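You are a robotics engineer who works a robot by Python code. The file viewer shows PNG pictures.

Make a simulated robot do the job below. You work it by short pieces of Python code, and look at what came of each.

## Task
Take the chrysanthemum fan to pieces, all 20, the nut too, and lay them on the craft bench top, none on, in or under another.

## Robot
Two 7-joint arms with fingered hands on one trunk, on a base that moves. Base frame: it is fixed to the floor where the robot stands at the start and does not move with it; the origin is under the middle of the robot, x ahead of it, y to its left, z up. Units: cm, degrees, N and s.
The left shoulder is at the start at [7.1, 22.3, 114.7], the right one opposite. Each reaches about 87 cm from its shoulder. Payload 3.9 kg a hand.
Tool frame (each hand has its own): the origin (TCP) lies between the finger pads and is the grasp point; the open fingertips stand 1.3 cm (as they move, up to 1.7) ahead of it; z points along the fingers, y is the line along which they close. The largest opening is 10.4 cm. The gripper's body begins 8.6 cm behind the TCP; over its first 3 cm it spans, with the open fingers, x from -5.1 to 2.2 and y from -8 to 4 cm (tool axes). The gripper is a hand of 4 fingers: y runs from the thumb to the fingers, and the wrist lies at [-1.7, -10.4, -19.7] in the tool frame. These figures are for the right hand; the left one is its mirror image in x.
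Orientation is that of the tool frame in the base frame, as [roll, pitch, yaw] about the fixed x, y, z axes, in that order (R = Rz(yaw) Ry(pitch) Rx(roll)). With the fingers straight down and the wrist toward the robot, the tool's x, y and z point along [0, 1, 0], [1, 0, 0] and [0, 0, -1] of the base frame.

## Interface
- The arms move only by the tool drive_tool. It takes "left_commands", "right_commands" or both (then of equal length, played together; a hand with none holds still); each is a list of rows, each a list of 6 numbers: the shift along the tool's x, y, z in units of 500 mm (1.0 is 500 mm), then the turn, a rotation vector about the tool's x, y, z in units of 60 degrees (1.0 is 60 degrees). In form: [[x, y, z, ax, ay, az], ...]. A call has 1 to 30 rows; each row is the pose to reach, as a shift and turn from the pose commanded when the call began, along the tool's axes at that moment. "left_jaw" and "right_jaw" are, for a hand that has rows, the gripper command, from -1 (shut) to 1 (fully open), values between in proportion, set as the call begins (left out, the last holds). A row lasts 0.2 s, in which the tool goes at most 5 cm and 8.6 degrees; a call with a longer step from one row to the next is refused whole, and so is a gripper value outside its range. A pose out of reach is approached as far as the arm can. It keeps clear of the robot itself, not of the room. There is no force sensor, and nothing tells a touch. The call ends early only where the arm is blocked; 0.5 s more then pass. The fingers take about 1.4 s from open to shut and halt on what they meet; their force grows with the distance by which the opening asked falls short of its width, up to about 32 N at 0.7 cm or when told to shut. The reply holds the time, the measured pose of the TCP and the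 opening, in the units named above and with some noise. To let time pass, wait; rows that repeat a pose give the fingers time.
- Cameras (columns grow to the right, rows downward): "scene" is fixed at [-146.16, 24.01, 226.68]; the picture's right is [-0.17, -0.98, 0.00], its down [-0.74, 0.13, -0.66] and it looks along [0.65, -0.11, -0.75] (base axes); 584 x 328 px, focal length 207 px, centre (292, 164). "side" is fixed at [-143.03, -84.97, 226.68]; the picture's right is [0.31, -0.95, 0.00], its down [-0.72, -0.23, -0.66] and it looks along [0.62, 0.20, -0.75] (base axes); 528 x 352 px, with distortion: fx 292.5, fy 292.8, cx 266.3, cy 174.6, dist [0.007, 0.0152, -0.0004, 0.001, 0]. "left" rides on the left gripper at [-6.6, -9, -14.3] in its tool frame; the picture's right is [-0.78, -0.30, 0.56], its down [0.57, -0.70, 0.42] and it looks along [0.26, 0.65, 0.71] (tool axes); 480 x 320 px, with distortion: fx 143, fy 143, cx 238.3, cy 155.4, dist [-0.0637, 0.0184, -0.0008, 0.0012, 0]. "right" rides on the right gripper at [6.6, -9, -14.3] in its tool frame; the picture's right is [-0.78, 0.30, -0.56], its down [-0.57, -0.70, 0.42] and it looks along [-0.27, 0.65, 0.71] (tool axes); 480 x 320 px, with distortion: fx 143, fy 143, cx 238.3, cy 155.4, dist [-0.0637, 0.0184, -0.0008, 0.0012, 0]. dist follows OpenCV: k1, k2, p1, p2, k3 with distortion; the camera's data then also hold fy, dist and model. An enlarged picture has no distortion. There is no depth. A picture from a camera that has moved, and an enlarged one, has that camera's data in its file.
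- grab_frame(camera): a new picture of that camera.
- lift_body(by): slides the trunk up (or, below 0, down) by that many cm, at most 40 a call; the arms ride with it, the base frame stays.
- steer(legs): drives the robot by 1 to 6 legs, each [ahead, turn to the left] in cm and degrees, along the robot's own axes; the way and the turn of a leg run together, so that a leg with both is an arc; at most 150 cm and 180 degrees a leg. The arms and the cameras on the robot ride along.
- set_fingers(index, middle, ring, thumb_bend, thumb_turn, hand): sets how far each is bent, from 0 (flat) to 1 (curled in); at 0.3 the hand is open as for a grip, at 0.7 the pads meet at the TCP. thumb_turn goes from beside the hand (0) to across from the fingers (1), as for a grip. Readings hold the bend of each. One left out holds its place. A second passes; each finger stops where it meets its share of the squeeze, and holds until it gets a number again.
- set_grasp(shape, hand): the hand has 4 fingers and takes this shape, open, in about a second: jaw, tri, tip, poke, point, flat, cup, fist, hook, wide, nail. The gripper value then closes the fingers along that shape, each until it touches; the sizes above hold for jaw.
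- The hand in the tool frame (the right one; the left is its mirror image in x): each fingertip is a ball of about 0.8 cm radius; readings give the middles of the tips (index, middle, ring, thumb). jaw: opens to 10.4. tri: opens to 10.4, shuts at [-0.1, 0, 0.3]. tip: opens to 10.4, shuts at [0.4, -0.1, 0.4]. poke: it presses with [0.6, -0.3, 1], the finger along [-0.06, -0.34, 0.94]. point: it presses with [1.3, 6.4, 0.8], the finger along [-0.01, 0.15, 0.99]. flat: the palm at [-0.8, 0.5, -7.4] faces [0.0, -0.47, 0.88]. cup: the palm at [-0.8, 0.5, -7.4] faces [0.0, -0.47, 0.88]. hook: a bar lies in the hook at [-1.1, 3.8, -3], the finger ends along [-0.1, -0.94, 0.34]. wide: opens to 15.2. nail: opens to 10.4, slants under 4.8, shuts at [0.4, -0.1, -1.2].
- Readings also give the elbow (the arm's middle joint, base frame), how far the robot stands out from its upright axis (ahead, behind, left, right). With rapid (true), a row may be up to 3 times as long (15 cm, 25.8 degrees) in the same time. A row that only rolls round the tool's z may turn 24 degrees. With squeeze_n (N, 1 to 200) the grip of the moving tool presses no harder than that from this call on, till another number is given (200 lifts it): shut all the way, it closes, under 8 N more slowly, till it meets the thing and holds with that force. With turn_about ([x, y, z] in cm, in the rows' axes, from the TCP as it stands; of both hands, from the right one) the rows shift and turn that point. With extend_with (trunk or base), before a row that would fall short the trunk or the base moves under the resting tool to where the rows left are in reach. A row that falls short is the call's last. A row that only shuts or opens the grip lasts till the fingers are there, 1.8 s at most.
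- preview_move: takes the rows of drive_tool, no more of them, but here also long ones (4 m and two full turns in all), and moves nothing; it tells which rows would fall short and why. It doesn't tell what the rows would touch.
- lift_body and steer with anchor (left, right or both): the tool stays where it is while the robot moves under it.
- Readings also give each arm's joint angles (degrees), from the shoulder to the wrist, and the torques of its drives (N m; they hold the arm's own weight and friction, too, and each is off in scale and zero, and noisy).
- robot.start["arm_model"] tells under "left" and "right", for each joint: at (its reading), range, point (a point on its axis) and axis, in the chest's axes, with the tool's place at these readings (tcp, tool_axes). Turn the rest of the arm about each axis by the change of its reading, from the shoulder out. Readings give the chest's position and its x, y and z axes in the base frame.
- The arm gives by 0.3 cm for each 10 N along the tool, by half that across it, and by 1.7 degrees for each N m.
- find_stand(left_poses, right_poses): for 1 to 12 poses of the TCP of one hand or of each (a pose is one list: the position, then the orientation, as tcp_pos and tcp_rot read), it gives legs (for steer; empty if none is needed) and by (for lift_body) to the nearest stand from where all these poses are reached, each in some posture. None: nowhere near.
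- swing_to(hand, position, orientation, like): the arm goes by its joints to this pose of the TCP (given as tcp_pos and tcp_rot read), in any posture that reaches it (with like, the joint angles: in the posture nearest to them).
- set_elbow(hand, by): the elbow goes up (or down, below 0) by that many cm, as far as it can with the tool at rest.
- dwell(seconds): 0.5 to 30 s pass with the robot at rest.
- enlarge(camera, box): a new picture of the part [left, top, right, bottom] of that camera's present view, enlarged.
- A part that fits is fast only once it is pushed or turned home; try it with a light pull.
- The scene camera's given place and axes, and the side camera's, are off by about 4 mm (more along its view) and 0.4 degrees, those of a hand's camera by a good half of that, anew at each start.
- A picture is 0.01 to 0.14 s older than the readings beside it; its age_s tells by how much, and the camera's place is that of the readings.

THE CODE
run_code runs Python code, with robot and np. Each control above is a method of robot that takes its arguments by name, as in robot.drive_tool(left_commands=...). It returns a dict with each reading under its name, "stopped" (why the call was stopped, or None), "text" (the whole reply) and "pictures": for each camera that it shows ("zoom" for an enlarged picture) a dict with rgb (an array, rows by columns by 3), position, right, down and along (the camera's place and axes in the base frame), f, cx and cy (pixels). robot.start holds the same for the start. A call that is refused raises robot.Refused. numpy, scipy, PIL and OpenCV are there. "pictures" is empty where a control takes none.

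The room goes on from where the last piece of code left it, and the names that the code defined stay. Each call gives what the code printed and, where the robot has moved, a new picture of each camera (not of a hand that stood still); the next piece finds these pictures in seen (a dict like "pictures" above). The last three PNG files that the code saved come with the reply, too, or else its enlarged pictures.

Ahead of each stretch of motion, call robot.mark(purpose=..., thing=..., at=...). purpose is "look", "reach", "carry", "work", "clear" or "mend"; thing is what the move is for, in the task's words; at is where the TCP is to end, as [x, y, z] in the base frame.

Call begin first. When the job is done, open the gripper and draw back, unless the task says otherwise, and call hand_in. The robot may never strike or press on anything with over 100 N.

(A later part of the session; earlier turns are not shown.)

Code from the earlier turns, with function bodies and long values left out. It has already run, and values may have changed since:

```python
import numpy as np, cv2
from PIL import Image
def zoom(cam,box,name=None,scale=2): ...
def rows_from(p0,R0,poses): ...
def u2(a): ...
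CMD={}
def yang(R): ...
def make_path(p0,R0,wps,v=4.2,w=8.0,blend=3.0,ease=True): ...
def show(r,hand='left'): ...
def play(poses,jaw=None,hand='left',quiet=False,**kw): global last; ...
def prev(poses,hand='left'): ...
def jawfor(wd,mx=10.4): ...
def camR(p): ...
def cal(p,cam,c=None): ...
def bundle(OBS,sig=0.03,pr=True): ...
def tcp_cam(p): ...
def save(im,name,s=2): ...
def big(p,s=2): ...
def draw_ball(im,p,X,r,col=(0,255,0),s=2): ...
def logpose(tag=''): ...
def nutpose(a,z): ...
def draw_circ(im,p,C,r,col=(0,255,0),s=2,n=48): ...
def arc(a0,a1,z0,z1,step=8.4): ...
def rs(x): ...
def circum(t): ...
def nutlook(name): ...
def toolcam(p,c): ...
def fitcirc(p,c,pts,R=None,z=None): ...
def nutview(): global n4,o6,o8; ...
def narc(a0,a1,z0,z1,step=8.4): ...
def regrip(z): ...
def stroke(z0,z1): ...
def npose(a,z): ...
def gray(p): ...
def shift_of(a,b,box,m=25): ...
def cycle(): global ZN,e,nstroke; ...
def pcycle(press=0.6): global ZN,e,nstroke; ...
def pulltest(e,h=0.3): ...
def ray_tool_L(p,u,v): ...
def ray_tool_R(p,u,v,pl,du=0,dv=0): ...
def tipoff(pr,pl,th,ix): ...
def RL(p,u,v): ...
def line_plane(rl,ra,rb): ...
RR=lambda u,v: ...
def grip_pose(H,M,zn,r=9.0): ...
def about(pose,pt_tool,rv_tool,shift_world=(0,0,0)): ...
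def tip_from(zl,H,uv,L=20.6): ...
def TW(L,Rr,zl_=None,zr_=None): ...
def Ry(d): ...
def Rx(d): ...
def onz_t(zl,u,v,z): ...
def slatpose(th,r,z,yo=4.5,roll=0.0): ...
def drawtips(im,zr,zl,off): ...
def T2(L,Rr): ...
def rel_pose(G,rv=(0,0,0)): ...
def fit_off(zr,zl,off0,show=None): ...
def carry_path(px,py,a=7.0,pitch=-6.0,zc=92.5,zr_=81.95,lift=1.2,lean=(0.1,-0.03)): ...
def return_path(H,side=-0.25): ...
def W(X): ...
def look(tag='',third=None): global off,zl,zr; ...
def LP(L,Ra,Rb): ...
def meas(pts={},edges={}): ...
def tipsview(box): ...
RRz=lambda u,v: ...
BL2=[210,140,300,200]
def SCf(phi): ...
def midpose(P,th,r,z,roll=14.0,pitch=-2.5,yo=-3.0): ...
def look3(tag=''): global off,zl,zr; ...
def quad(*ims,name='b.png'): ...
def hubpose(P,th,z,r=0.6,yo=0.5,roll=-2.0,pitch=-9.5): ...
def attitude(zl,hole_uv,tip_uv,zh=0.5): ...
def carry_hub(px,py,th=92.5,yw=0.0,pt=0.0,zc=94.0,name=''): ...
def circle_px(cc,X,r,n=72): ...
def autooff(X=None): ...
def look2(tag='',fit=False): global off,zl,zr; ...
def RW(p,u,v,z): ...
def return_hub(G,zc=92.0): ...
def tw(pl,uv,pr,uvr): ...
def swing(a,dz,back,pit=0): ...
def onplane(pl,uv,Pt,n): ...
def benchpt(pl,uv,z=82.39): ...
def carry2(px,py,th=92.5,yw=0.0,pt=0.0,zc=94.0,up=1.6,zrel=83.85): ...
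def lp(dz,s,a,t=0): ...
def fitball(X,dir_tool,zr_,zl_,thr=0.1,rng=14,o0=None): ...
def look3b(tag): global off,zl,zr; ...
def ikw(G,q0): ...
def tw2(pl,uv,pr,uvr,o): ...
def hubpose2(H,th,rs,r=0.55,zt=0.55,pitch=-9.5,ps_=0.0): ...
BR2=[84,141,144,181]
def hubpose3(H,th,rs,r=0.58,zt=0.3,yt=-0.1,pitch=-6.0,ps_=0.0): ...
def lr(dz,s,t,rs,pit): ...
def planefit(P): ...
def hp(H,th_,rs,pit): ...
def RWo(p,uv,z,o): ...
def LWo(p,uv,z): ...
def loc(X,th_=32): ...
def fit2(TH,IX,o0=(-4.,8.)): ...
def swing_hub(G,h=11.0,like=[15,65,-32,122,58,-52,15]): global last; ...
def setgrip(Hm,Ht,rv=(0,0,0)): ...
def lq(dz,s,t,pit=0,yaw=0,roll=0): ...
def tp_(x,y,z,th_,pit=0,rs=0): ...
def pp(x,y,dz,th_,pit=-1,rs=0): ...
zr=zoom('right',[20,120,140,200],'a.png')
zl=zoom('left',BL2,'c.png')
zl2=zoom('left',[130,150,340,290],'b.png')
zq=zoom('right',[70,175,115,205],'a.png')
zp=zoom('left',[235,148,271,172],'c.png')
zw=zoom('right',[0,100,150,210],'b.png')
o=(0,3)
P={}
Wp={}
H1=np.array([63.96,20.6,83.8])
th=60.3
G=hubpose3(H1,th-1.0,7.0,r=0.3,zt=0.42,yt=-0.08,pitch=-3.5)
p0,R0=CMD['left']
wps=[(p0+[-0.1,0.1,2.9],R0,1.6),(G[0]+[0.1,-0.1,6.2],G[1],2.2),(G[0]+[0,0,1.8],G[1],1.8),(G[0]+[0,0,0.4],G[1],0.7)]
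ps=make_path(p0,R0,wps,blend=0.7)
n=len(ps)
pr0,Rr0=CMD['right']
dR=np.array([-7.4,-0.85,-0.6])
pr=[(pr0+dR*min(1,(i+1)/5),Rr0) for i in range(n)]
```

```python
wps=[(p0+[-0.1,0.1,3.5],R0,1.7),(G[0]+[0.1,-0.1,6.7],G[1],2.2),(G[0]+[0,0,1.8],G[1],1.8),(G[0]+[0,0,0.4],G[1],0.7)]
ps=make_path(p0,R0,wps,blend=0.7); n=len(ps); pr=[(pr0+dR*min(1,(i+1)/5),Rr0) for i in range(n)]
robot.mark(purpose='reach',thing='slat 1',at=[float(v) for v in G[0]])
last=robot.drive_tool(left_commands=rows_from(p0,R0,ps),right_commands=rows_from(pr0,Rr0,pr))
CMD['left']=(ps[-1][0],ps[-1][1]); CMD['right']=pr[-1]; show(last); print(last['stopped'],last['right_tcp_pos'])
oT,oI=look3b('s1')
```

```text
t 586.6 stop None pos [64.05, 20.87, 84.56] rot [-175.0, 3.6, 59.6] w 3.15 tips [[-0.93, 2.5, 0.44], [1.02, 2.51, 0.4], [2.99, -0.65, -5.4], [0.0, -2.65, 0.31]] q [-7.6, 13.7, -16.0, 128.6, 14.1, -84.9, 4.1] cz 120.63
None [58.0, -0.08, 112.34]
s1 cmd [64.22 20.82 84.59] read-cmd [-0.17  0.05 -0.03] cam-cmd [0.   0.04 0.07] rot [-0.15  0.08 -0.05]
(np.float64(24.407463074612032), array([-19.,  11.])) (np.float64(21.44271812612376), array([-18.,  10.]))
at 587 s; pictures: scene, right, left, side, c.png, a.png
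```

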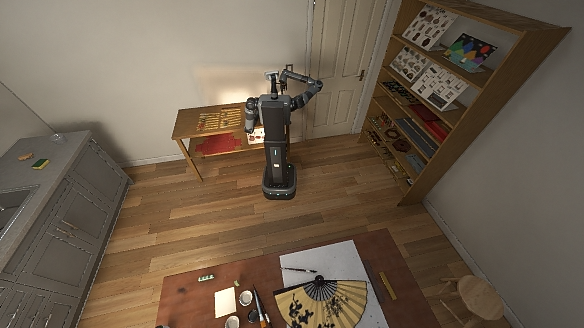

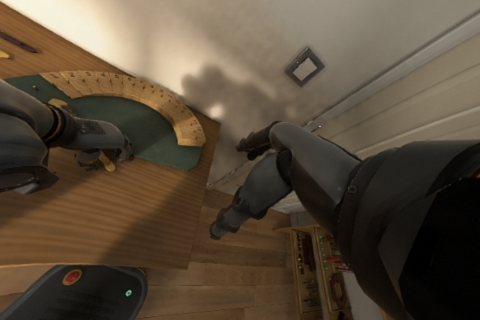

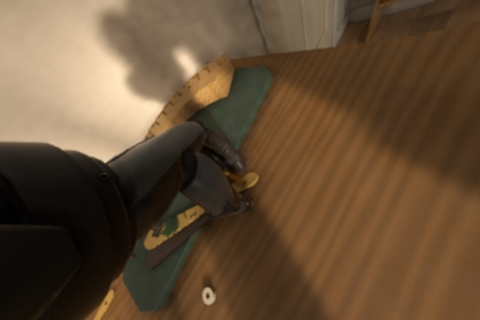

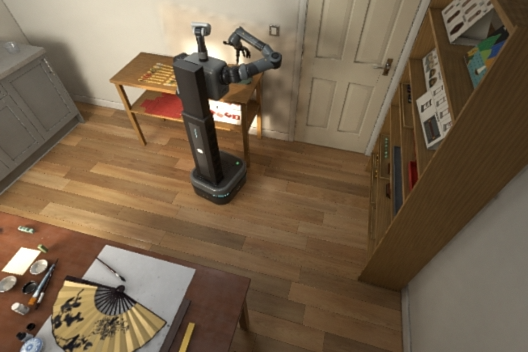

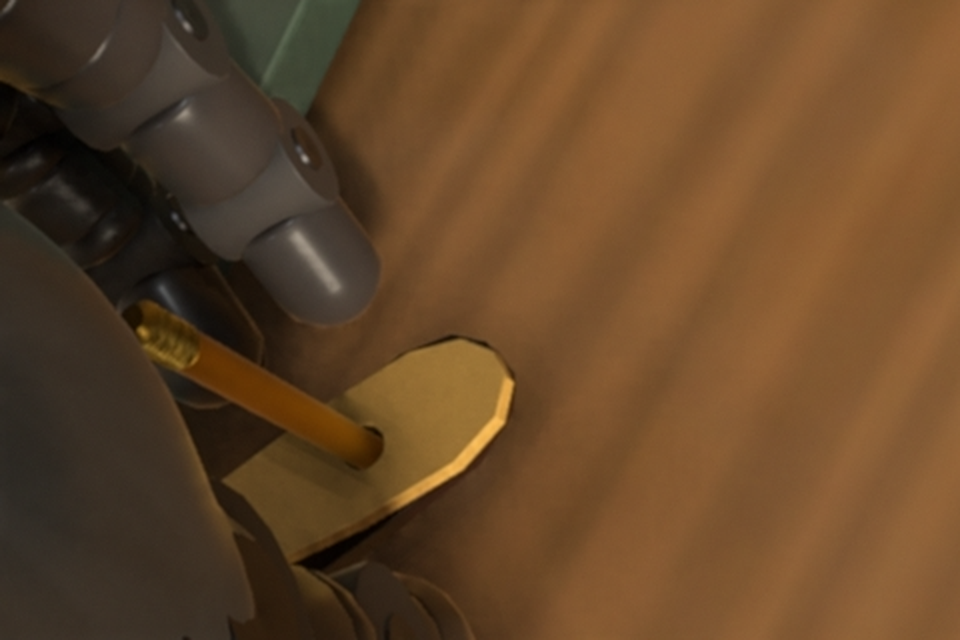

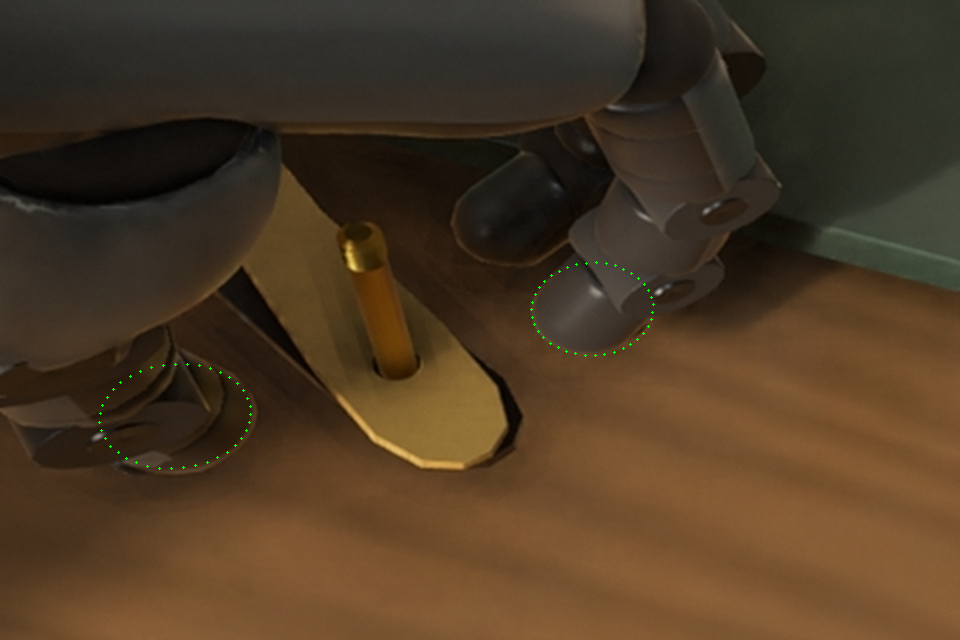

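```python
print(last['left_elbow'])
zp=zoom('left',[230,165,275,195],'c.png'); zq=zoom('right',[96,152,126,172],'a.png')
zb=zoom('right',[88,152,130,180])
im=np.array(Image.fromarray(zb['rgb']).resize((960,640),Image.LANCZOS)).astype(float); im=np.clip((im/255)**0.7*255*1.3,0,255).astype(np.uint8)
pc,Rc=tcp_cam(zl); k=zb['f']/1030.1
for X,o in ((np.array([0,-2.6,0.28]),(-13,15)),(np.array([-0.88,2.52,0.41]),(-16,9)),(np.array([1.08,2.5,0.38]),(-16,9))):
    cc=dict(cal(zb,'right')); cc['cx']+=o[0]*k/2; cc['cy']+=o[1]*k/2; draw_ball(im,cc,pc+Rc@X,0.8)
Image.fromarray(im).save('b.png')
```

```text
[27.95, 39.26, 91.94]
at 587 s; pictures: c.png, a.png, b.png
```

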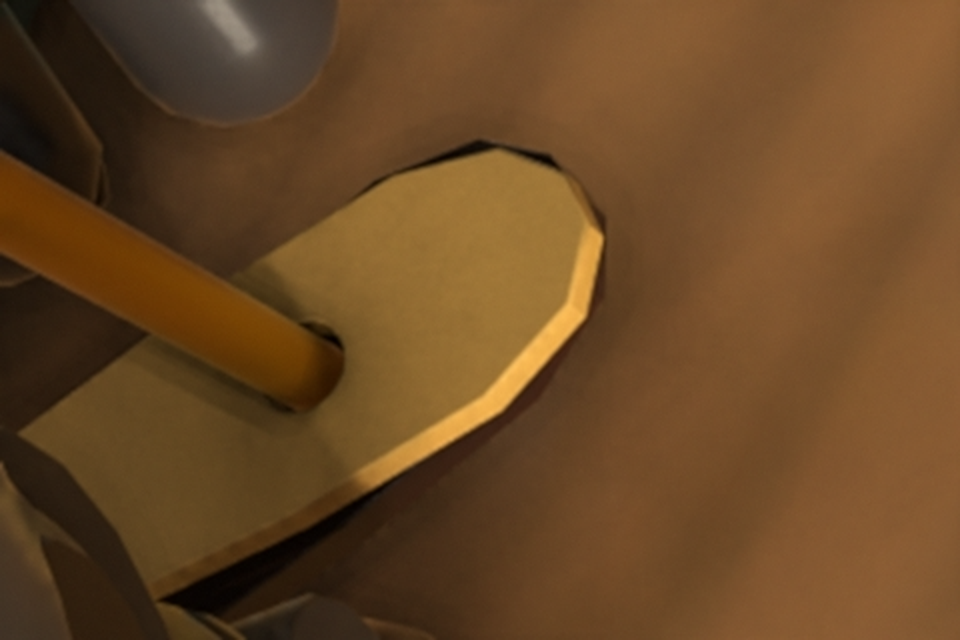

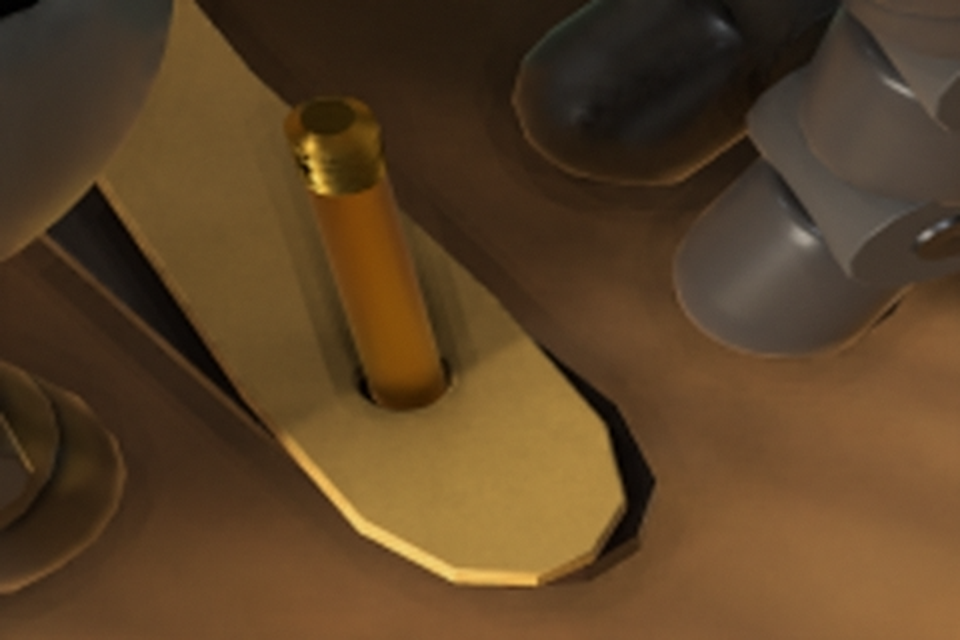

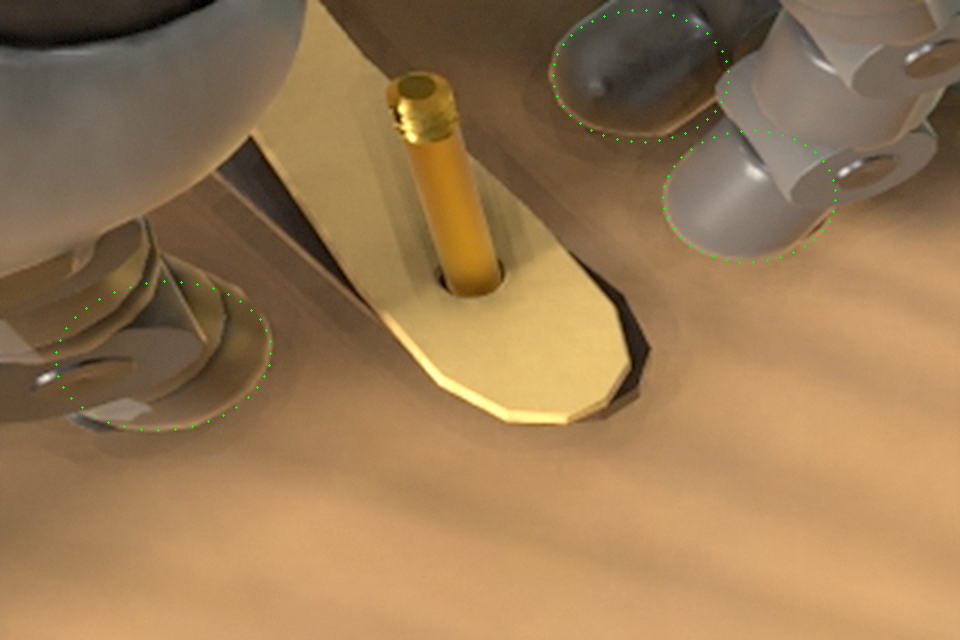

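```python
for o in ((-13,15),(-15,8)):
    P={}
    for k,(a,b) in {'hole':((304,367),(406,377)),'L1':((486,394),(365,519)),'L2':((567,302),(457,568)),'L3':((584,224),(537,573)),'R1':((560,171),(593,552)),'R2':((497,148),(626,503)),'R3':((388,177),(607,427))}.items():
        X,er,Wd=tw2(zp,a,zq,b,o); P[k]=X; print(' ',k,X,er,Wd)
    c=planefit(P)
    print(' top',tw2(zl,(133,320),zr,(357,232),o))
```

```text
hole [-0.32  0.    0.74] [0.12, 0.12] [63.98 20.54 83.88]
  L1 [-1.38 -0.86  0.63] [0.11, 0.11] [62.73 20.06 84.12]
  L2 [-2.05 -0.62  0.67] [0.1, 0.1] [62.59 19.36 84.1 ]
  L3 [-2.34 -0.23  0.71] [0.1, 0.1] [62.77 18.92 84.05]
  R1 [-2.35  0.15  0.72] [0.09, 0.09] [63.09 18.71 84.01]
  R2 [-2.04  0.57  0.79] [0.09, 0.09] [63.6  18.77 83.88]
  R3 [-1.32  0.84  0.83] [0.07, 0.07] [64.19 19.25 83.77]
z = 0.008 x + 0.109 y + 0.744  pitch 0.5  roll 6.2
 top (array([-0.56, -0.36, -4.09]), [0.12, 0.12], array([64.07, 20.55, 88.72]))
  hole [-0.38 -0.02  0.75] [0.06, 0.06] [63.94 20.5  83.87]
  L1 [-1.42 -0.88  0.67] [0.05, 0.05] [62.68 20.04 84.09]
  L2 [-2.09 -0.63  0.72] [0.05, 0.05] [62.56 19.33 84.06]
  L3 [-2.38 -0.24  0.76] [0.04, 0.04] [62.74 18.89 84.  ]
  R1 [-2.39  0.15  0.77] [0.03, 0.03] [63.07 18.68 83.96]
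  R2 [-2.08  0.56  0.83] [0.03, 0.03] [63.57 18.74 83.84]
  R3 [-1.37  0.83  0.85] [0.01, 0.01] [64.16 19.21 83.76]
z = -0.011 x + 0.099 y + 0.749  pitch -0.6  roll 5.6
 top (array([-0.64, -0.4 , -4.12]), [0.07, 0.07], array([64.  , 20.51, 88.76]))
at 587 s; pictures: none, as the robot has not moved
```

```python
off=np.array([-14.,10.])
meas({},{'top edge':((285,38),(790,222),(950,262)),'bottom edge':((335,55),(790,249),(950,290))})
zl2=zoom('left',[130,100,310,320],'c.png'); zw=zoom('right',[20,80,185,190],'a.png'); print(zl2['rgb'].shape)
```

```text
top edge [-1.44  7.09  1.32] [69.44 15.98 82.75]
bottom edge [-1.63  7.53  2.72] [69.57 15.58 81.33]
(320, 480, 3)
at 587 s; pictures: c.png, a.png
```

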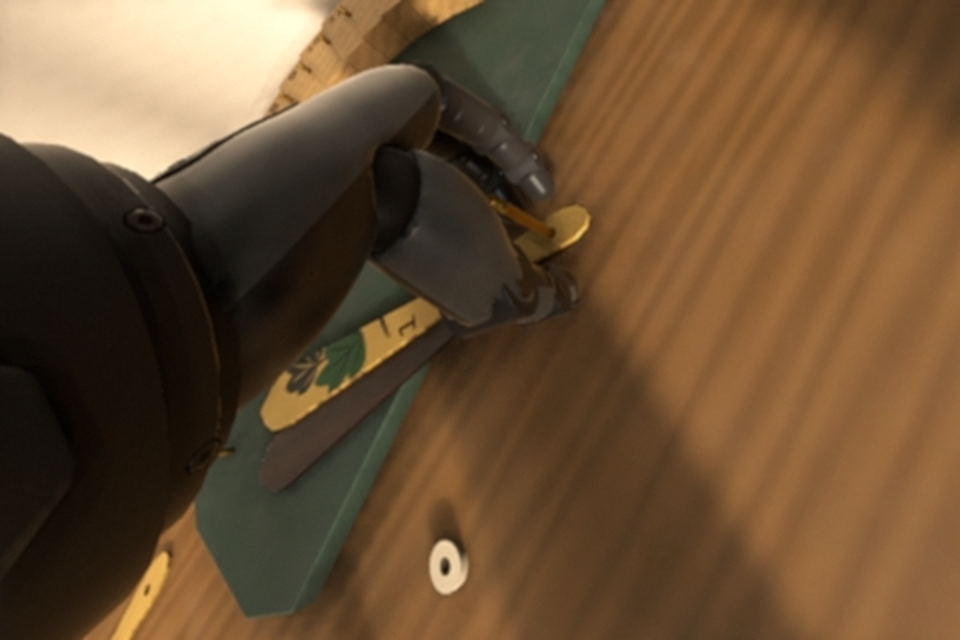

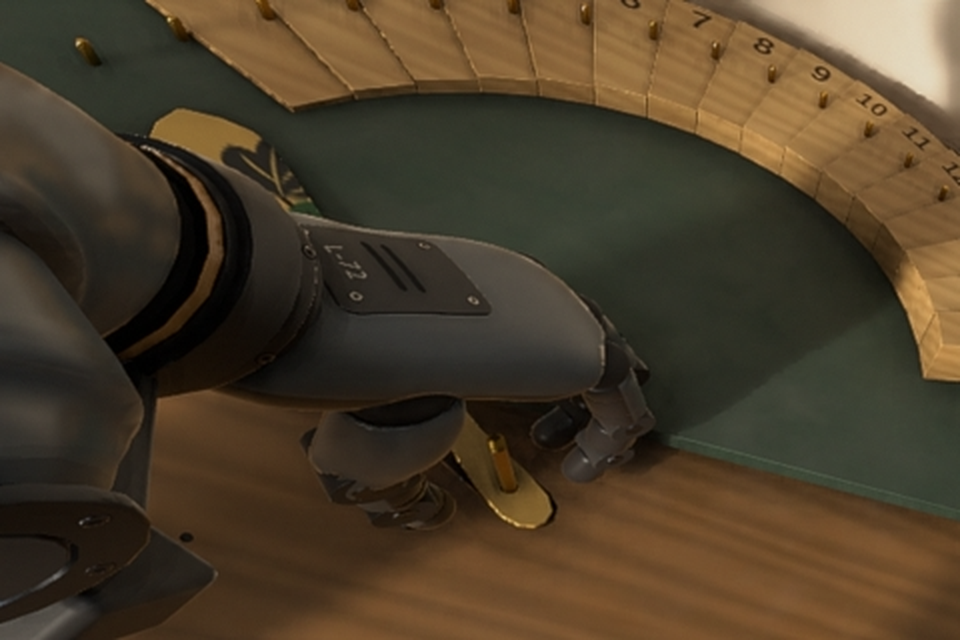

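```python
G=setgrip((-0.35,-0.01,0.75),(-0.33,-0.08,0.42),(1.5,0,0))
robot.mark(purpose='reach',thing='slat 1',at=[float(v) for v in G[0]])
play([G,G])
logpose('s1'); zr=zoom('right',BR2); zl=zoom('left',BL2)
zp=zoom('left',[228,165,273,195],'c.png'); zq=zoom('right',[96,152,126,172],'a.png')
def ballview(oT,oI,box=[88,152,130,180]):
    zb=zoom('right',box)
    im=np.array(Image.fromarray(zb['rgb']).resize((960,640),Image.LANCZOS)).astype(float); im=np.clip((im/255)**0.7*255*1.3,0,255).astype(np.uint8)
    pc,Rc=tcp_cam(zl); k=zb['f']/1030.1
    for X,o in ((np.array([0,-2.6,0.28]),oT),(np.array([-0.88,2.52,0.41]),oI),(np.array([1.08,2.5,0.38]),oI)):
        cc=dict(cal(zb,'right')); cc['cx']+=o[0]*k/2; cc['cy']+=o[1]*k/2; draw_ball(im,cc,pc+Rc@X,0.8)
    Image.fromarray(im).save('b.png'); print('px per offset unit',k)
fi=fitball(np.array([-0.88,2.52,0.41]),[0,-0.8,0.5],zr,zl,0.3,o0=np.array([-13.,8.]),rng=9); print(fi)
ballview(fi[1]+[2,6],fi[1])
```

```text
t 587.2 stop None pos [64.18, 20.71, 84.16] rot [-173.4, 3.3, 59.7] w 3.15 tips [[-0.93, 2.5, 0.44], [1.02, 2.51, 0.4], [2.99, -0.65, -5.4], [0.0, -2.65, 0.31]] q [-6.4, 13.7, -16.6, 127.2, 13.8, -86.2, 4.7] cz 120.63
s1 cmd [64.25 20.76 84.26] read-cmd [-0.07 -0.05 -0.1 ] cam-cmd [0.02 0.02 0.05] rot [ 0.14 -0.   -0.05]
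(np.float64(23.525689211828194), array([-7.,  7.]))
px per offset unit 1.4206387729346668
at 587 s; pictures: scene, left, side, c.png, a.png, b.png
```

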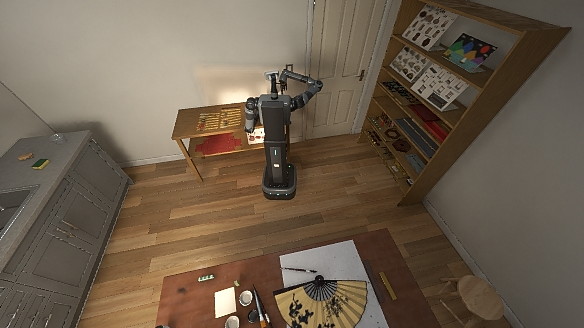

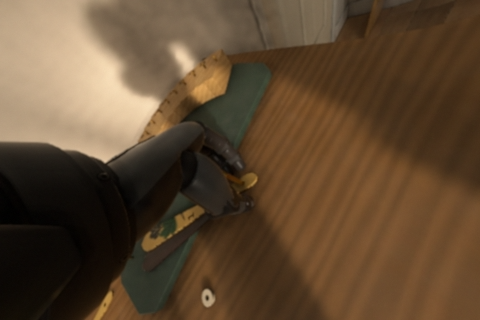

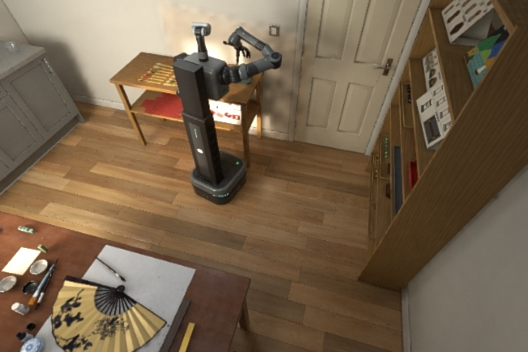

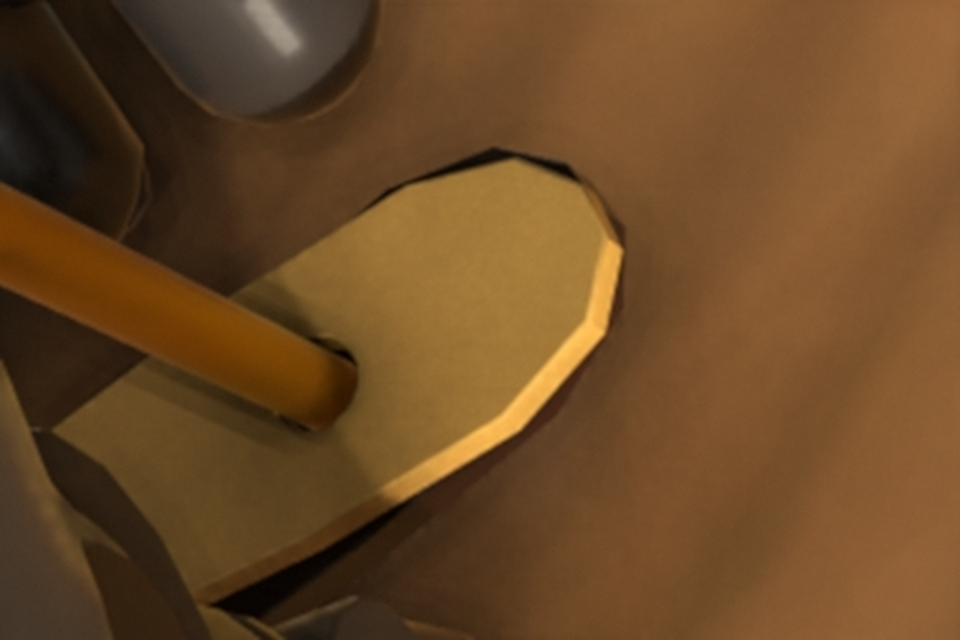

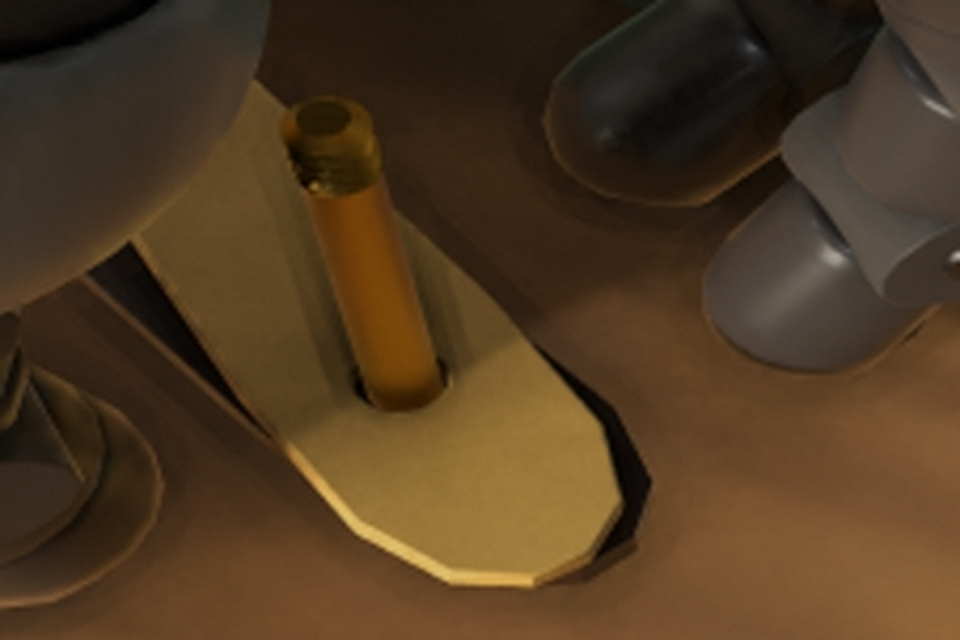

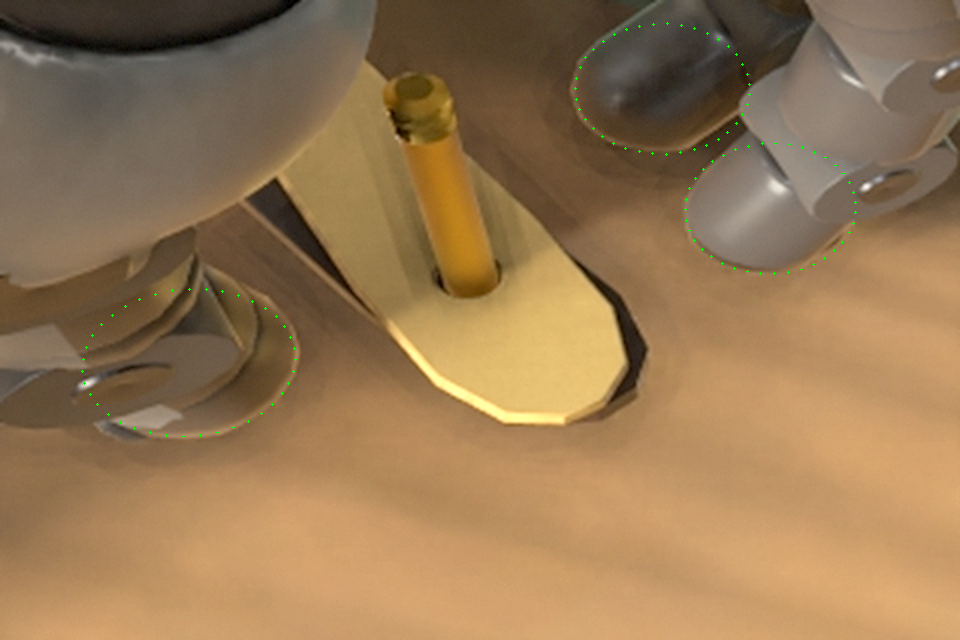

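```python
for o in ((-4,13),(-7,6)):
    P={}
    for k,(a,b) in {'hole':((316,385),(402,378)),'L1':((503,415),(360,520)),'L2':((585,319),(452,569)),'L3':((604,240),(533,574)),'R1':((580,183),(590,553)),'R2':((517,158),(622,504)),'R3':((405,186),(604,428))}.items():
        X,er,Wd=tw2(zp,a,zq,b,o); P[k]=X; print(' ',k,X,er,Wd)
    c=planefit(P)
```

```text
hole [-0.26 -0.2   0.39] [0.11, 0.11] [63.9  20.64 83.91]
  L1 [-1.32 -1.07  0.29] [0.1, 0.1] [62.63 20.17 84.17]
  L2 [-2.   -0.84  0.3 ] [0.1, 0.1] [62.49 19.46 84.18]
  L3 [-2.28 -0.44  0.36] [0.09, 0.09] [62.68 19.02 84.09]
  R1 [-2.3  -0.06  0.34] [0.09, 0.09] [63.   18.81 84.07]
  R2 [-2.    0.34  0.39] [0.09, 0.09] [63.48 18.87 83.95]
  R3 [-1.29  0.62  0.42] [0.08, 0.08] [64.08 19.34 83.85]
z = 0.017 x + 0.072 y + 0.401  pitch 1.0  roll 4.1
  hole [-0.32 -0.21  0.42] [0.05, 0.05] [63.85 20.59 83.88]
  L1 [-1.35 -1.07  0.36] [0.04, 0.04] [62.61 20.14 84.1 ]
  L2 [-2.03 -0.82  0.39] [0.04, 0.04] [62.48 19.43 84.09]
  L3 [-2.31 -0.43  0.45] [0.03, 0.03] [62.66 18.99 84.  ]
  R1 [-2.34 -0.04  0.43] [0.03, 0.03] [62.98 18.77 83.98]
  R2 [-2.04  0.36  0.46] [0.03, 0.03] [63.47 18.82 83.88]
  R3 [-1.33  0.63  0.47] [0.01, 0.01] [64.06 19.3  83.8 ]
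z = -0.011 x + 0.059 y + 0.421  pitch -0.6  roll 3.4
at 587 s; pictures: none, as the robot has not moved
```

```python
robot.mark(purpose='reach',thing='slat 1',at=[float(v) for v in CMD['left'][0]])
play([CMD['left']],jaw=-1,squeeze_n=6)
logpose('closed')
zr=zoom('right',BR2,'a.png'); zl=zoom('left',BL2,'c.png'); zl2=zoom('left',[130,150,310,270],'b.png')
```

```text
t 588.5 stop None pos [64.15, 20.75, 84.18] rot [-173.4, 3.3, 59.7] w 1.1 tips [[-0.79, 1.33, 0.41], [1.08, 1.29, 0.4], [3.0, -0.7, -5.57], [-0.04, -1.59, 0.31]] q [-6.4, 13.7, -16.5, 127.3, 13.8, -86.2, 4.7] cz 120.63
closed cmd [64.25 20.76 84.26] read-cmd [-0.1  -0.01 -0.08] cam-cmd [-0.01  0.06  0.08] rot [ 0.12 -0.04 -0.01]
at 589 s; pictures: scene, left, side, a.png, c.png, b.png
```

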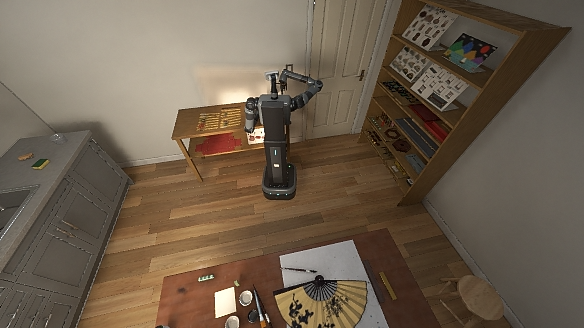

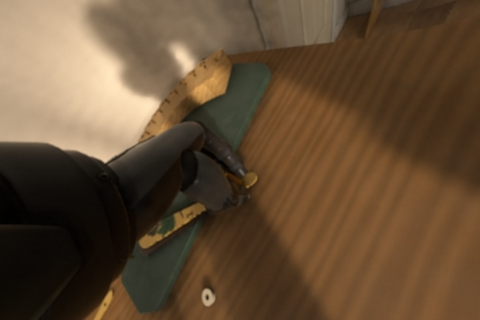

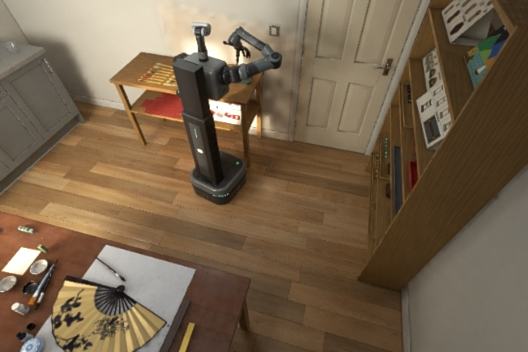

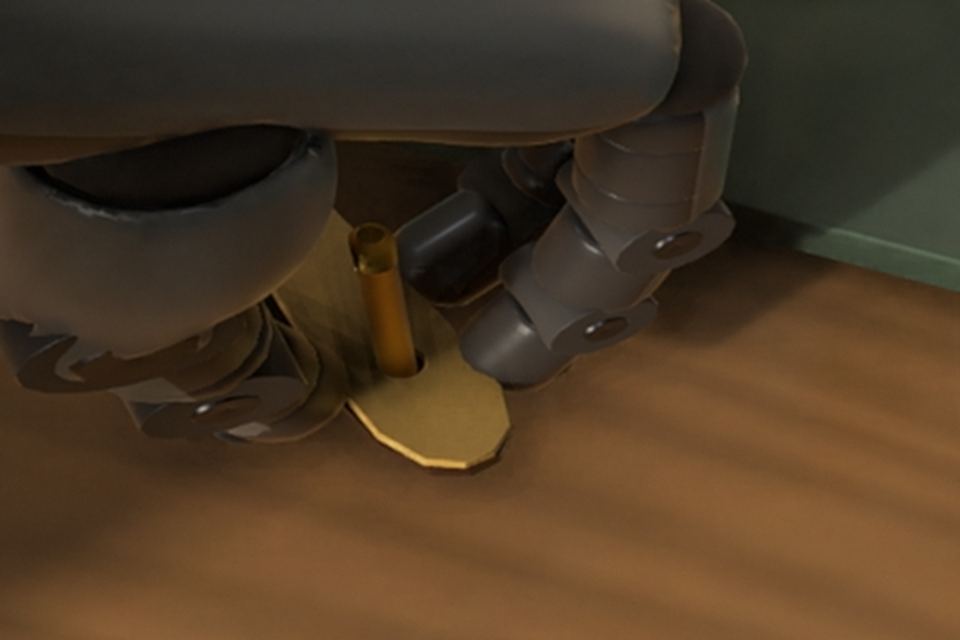

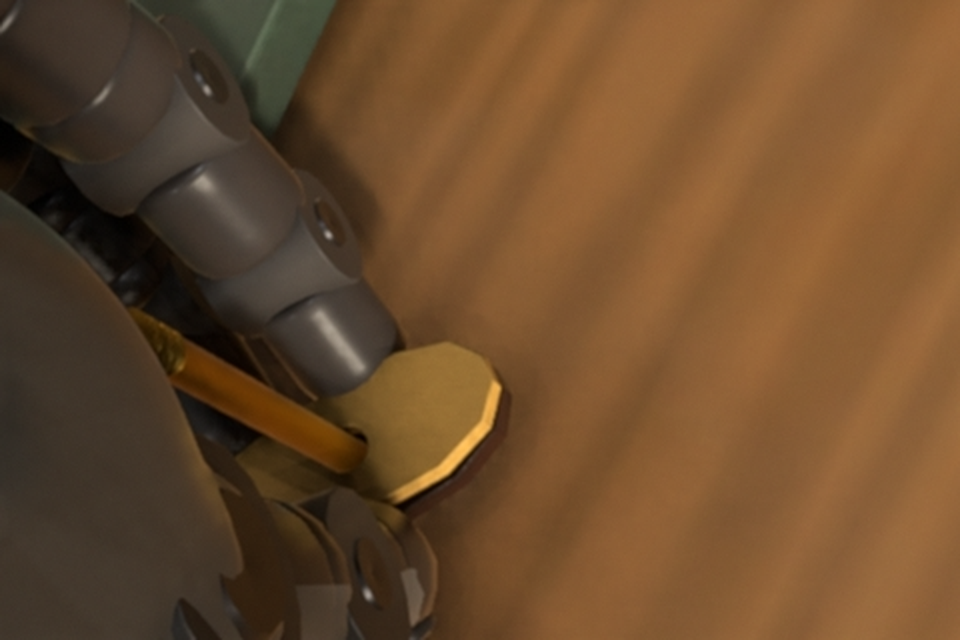

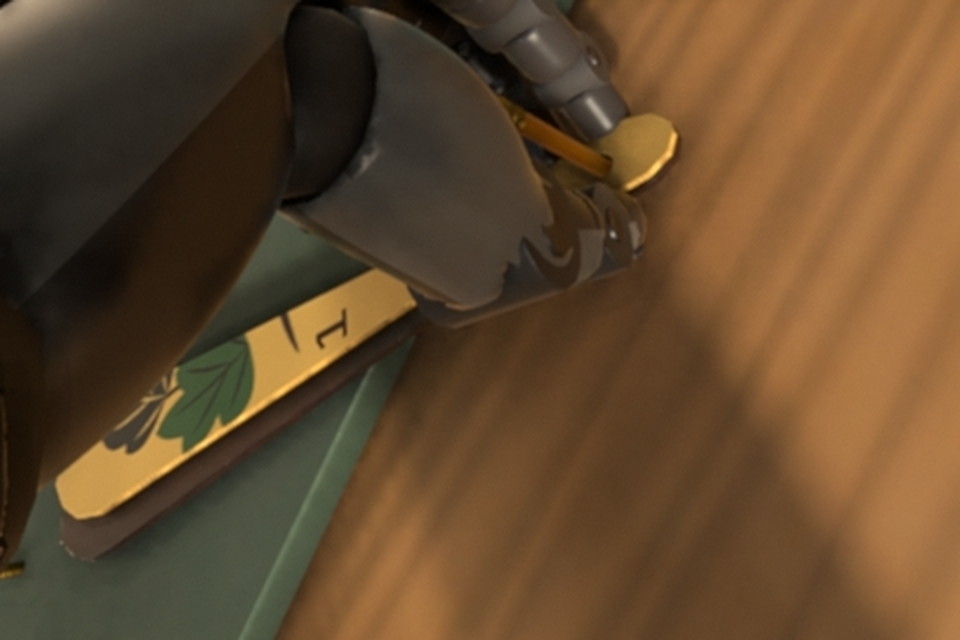

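```python
th=60.0; e=np.r_[u2(th),0]; ey=np.r_[u2(th-90),0]
g0=CMD['left']; HP=np.array([-0.3,-0.15,0.5])
ps=[lq(0.2,0,0,0.5,roll=-1),lq(0.45,0,0,1.5,roll=-2.5),lq(0.75,0,0,3,roll=-4.5)]
robot.mark(purpose='carry',thing='slat 1',at=[float(v) for v in ps[-1][0]])
play(ps)
logpose('l')
zr=zoom('right',BR2,'a.png'); zl=zoom('left',BL2,'c.png'); zl2=zoom('left',[130,150,310,270],'b.png')
```

```text
t 589.7 stop None pos [64.17, 20.65, 85.07] rot [-177.8, 0.7, 59.7] w 0.97 tips [[-0.83, 1.18, 0.38], [1.09, 1.44, 0.33], [2.96, -0.6, -6.45], [-0.04, -1.51, 0.35]] q [-9.5, 14.2, -18.2, 130.3, 9.9, -81.7, 4.3] cz 120.63
l cmd [64.2  20.76 85.04] read-cmd [-0.03 -0.11  0.03] cam-cmd [-0.01  0.15  0.15] rot [-0.1   0.18  0.29]
at 590 s; pictures: scene, left, side, a.png, c.png, b.png
```

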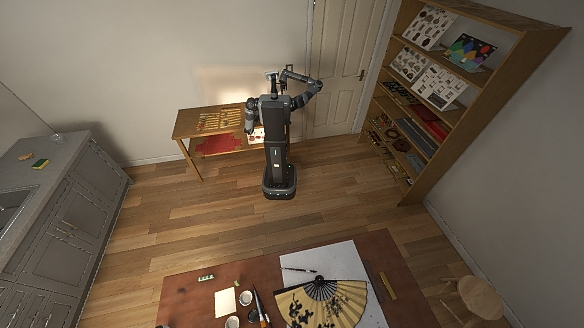

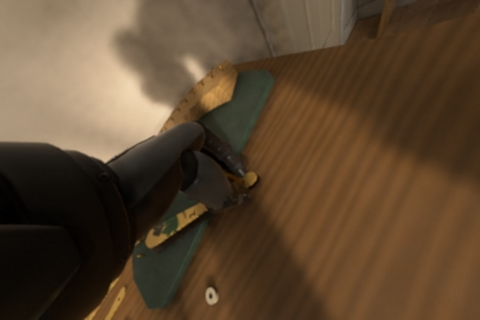

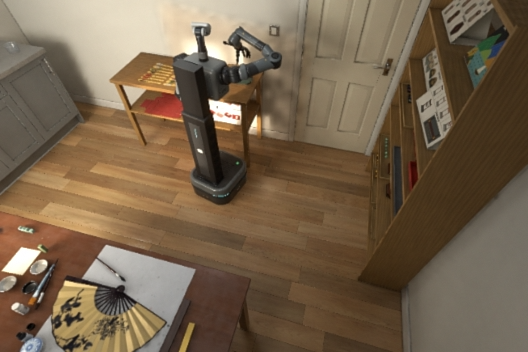

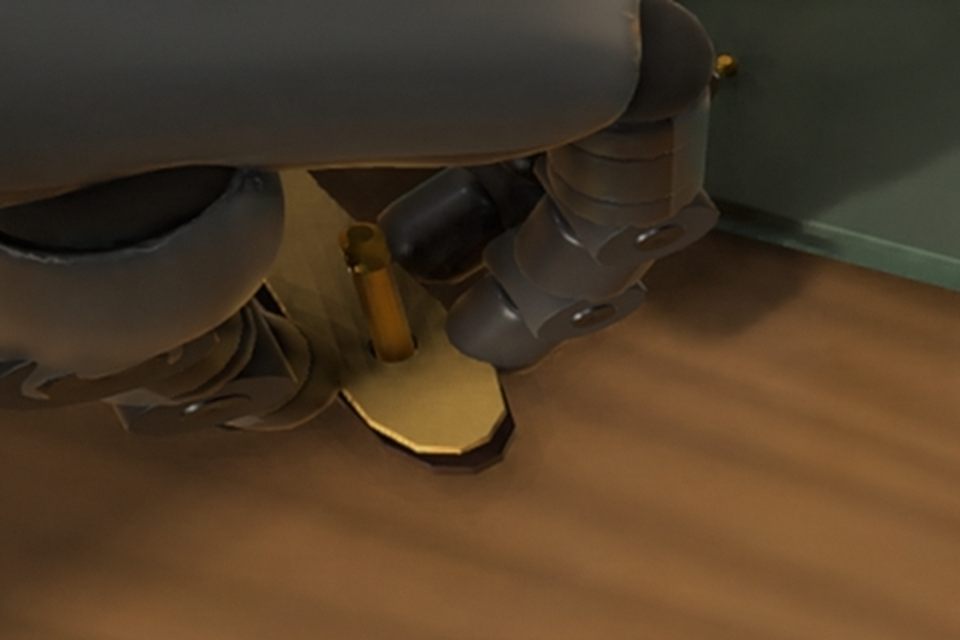

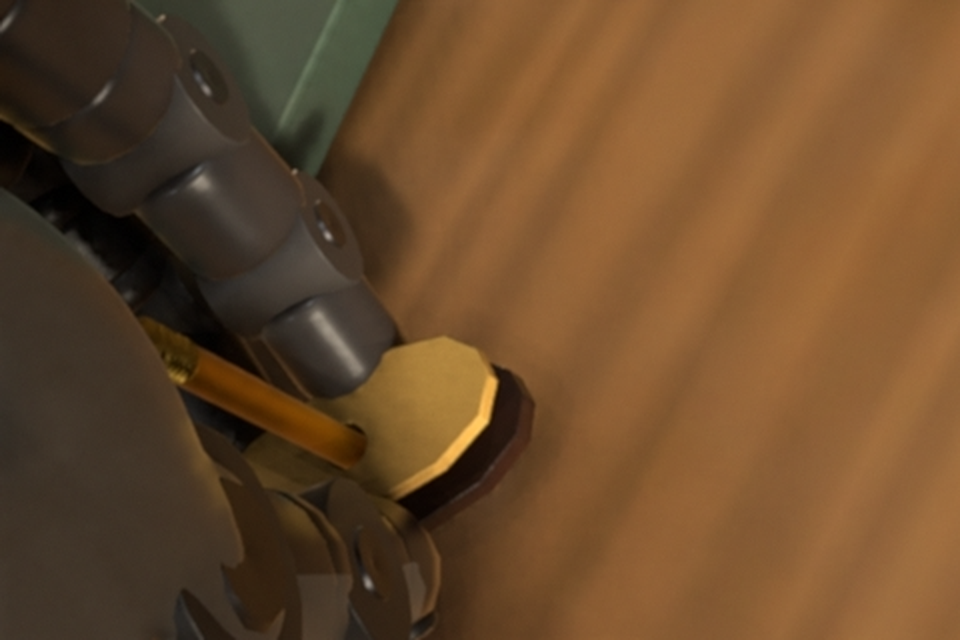

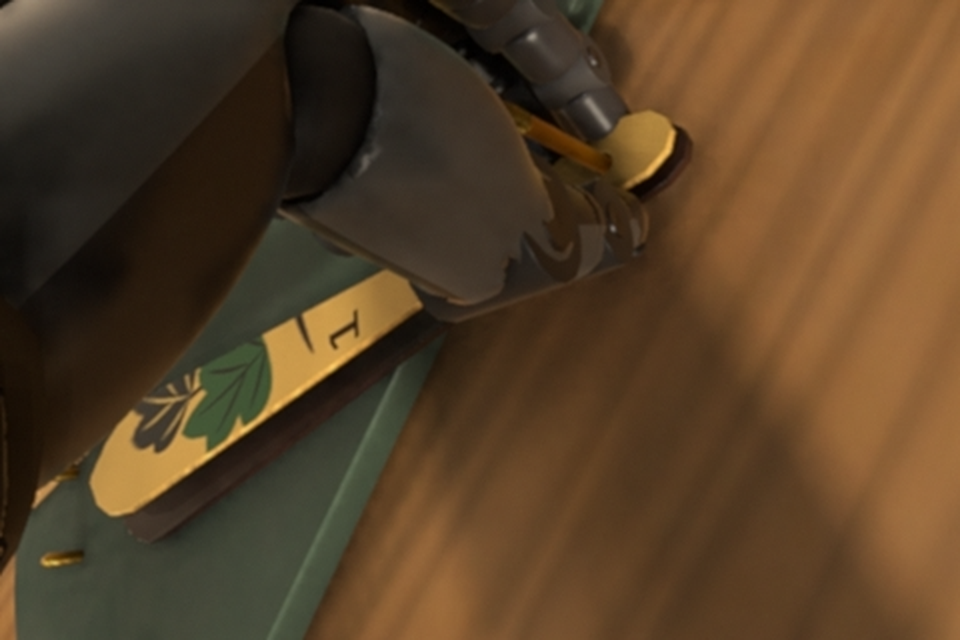

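```python
ps=[lq(1.3,0,0.01,5,roll=-6),lq(2.1,0,0.02,7,roll=-7.5),lq(2.9,0,0.03,8.5,roll=-8),lq(3.35,0,0.03,9,roll=-8)]
print(prev(ps)[:40])
robot.mark(purpose='carry',thing='slat 1',at=[float(v) for v in ps[-1][0]])
play(ps)
logpose('l')
zr=zoom('right',BR2,'a.png'); zl=zoom('left',[222,165,267,195],'c.png'); zl2=zoom('left',[130,150,310,270],'b.png')
```

```text
every row is in reach
left fingertips at
t 590.8 stop None pos [64.06, 20.64, 87.42] rot [178.6, -5.3, 58.8] w 0.93 tips [[-0.83, 1.18, 0.38], [1.02, 1.31, 0.42], [2.99, -0.48, -6.42], [-0.04, -1.51, 0.35]] q [-10.4, 15.5, -21.8, 134.2, 3.1, -80.5, 4.3] cz 120.63
l cmd [64.18 20.71 87.68] read-cmd [-0.12 -0.07 -0.26] cam-cmd [ 0.02 -0.05 -0.04] rot [-0.23  0.02  0.1 ]
at 591 s; pictures: scene, left, side, a.png, c.png, b.png
```

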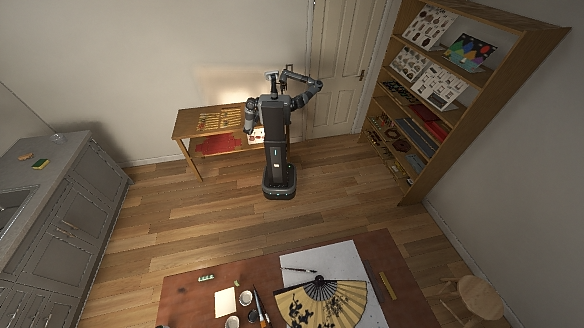

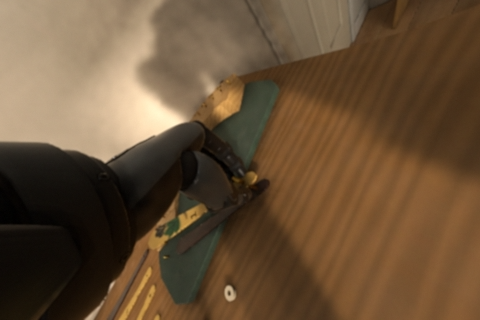

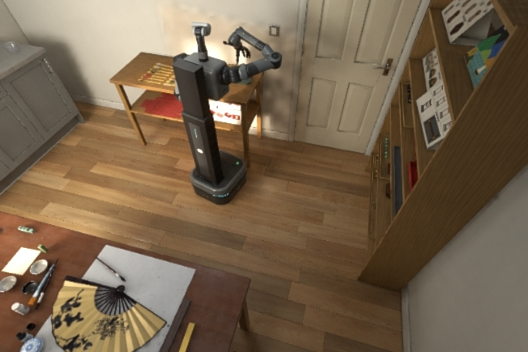

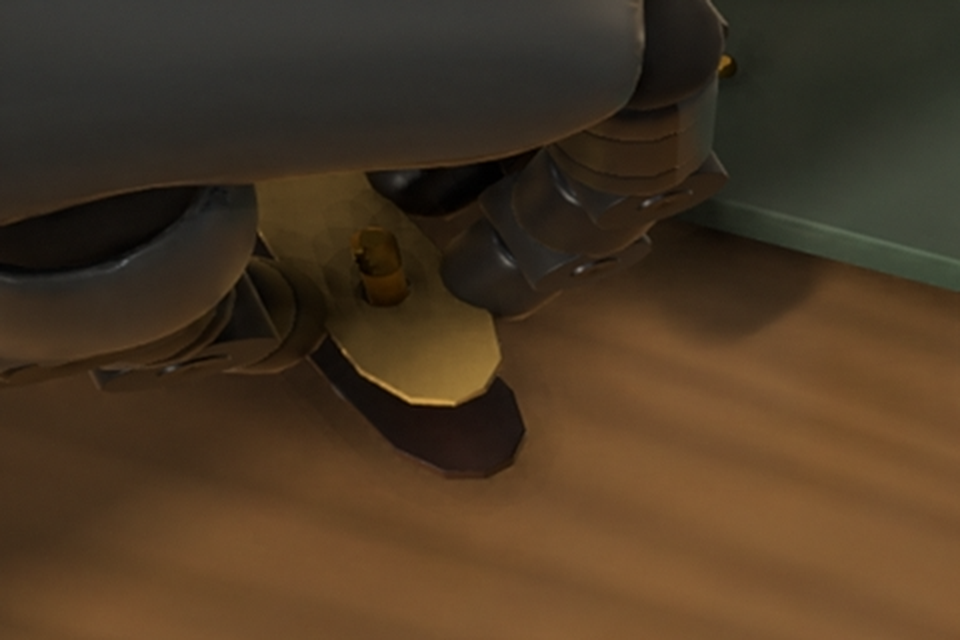

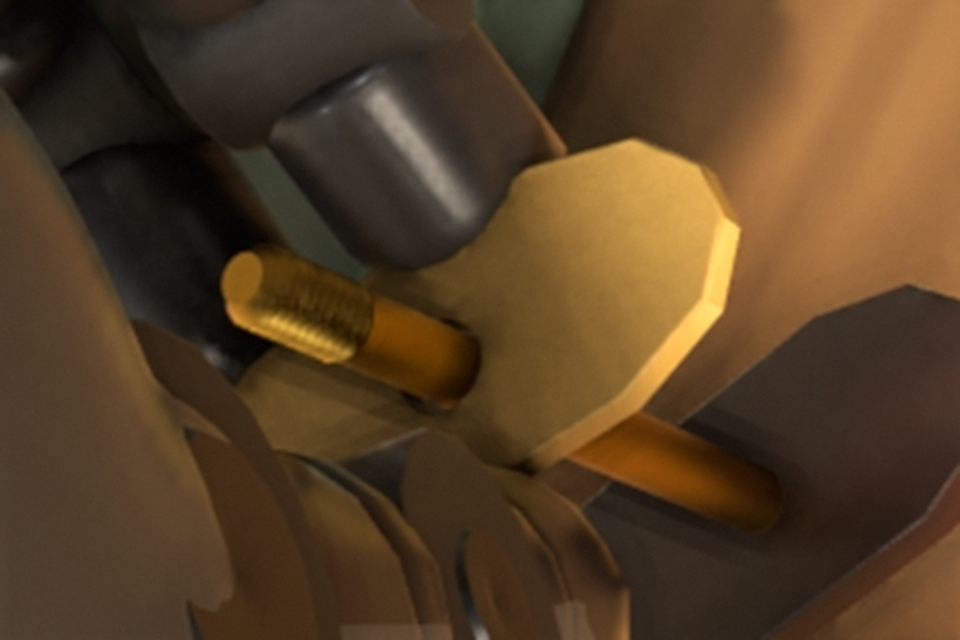

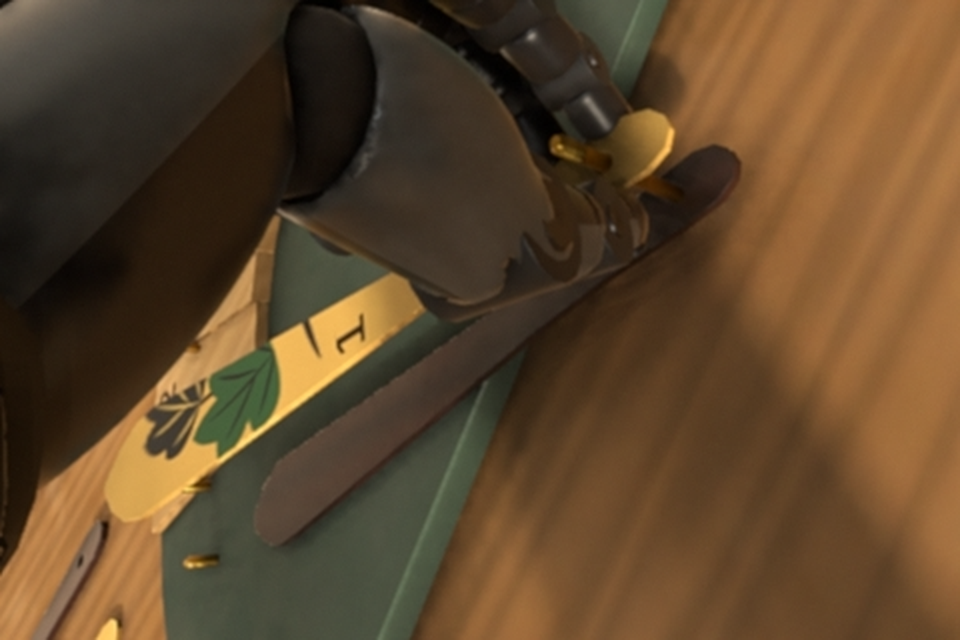

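```python
ps=[lq(3.75,0,0.03,9,roll=-8),lq(4.15,0,0.03,9,roll=-8),lq(4.55,0,0.03,9,roll=-8),lq(4.9,0,0.03,9,roll=-8)]
robot.mark(purpose='carry',thing='slat 1',at=[float(v) for v in ps[-1][0]])
play(ps)
logpose('l')
zr=zoom('right',BR2,'a.png'); zl2=zoom('left',[130,150,310,270],'b.png')
zp=zoom('left',[246,178,282,202])
im=np.array(Image.fromarray(zp['rgb']).resize((960,640),Image.LANCZOS)).astype(float); Image.fromarray(np.clip((im/255)**0.6*255*1.4,0,255).astype(np.uint8)).save('c.png')
```

```text
t 592.1 stop None pos [64.14, 20.67, 89.1] rot [178.6, -5.3, 58.8] w 0.92 tips [[-0.83, 1.18, 0.38], [1.02, 1.31, 0.42], [2.99, -0.48, -6.42], [-0.04, -1.51, 0.35]] q [-8.5, 15.5, -21.1, 135.8, 3.9, -84.0, 4.5] cz 120.63
l cmd [64.18 20.71 89.23] read-cmd [-0.04 -0.04 -0.13] cam-cmd [ 0.08 -0.08  0.21] rot [-0.18  0.02  0.05]
at 592 s; pictures: scene, left, side, a.png, b.png, c.png
```

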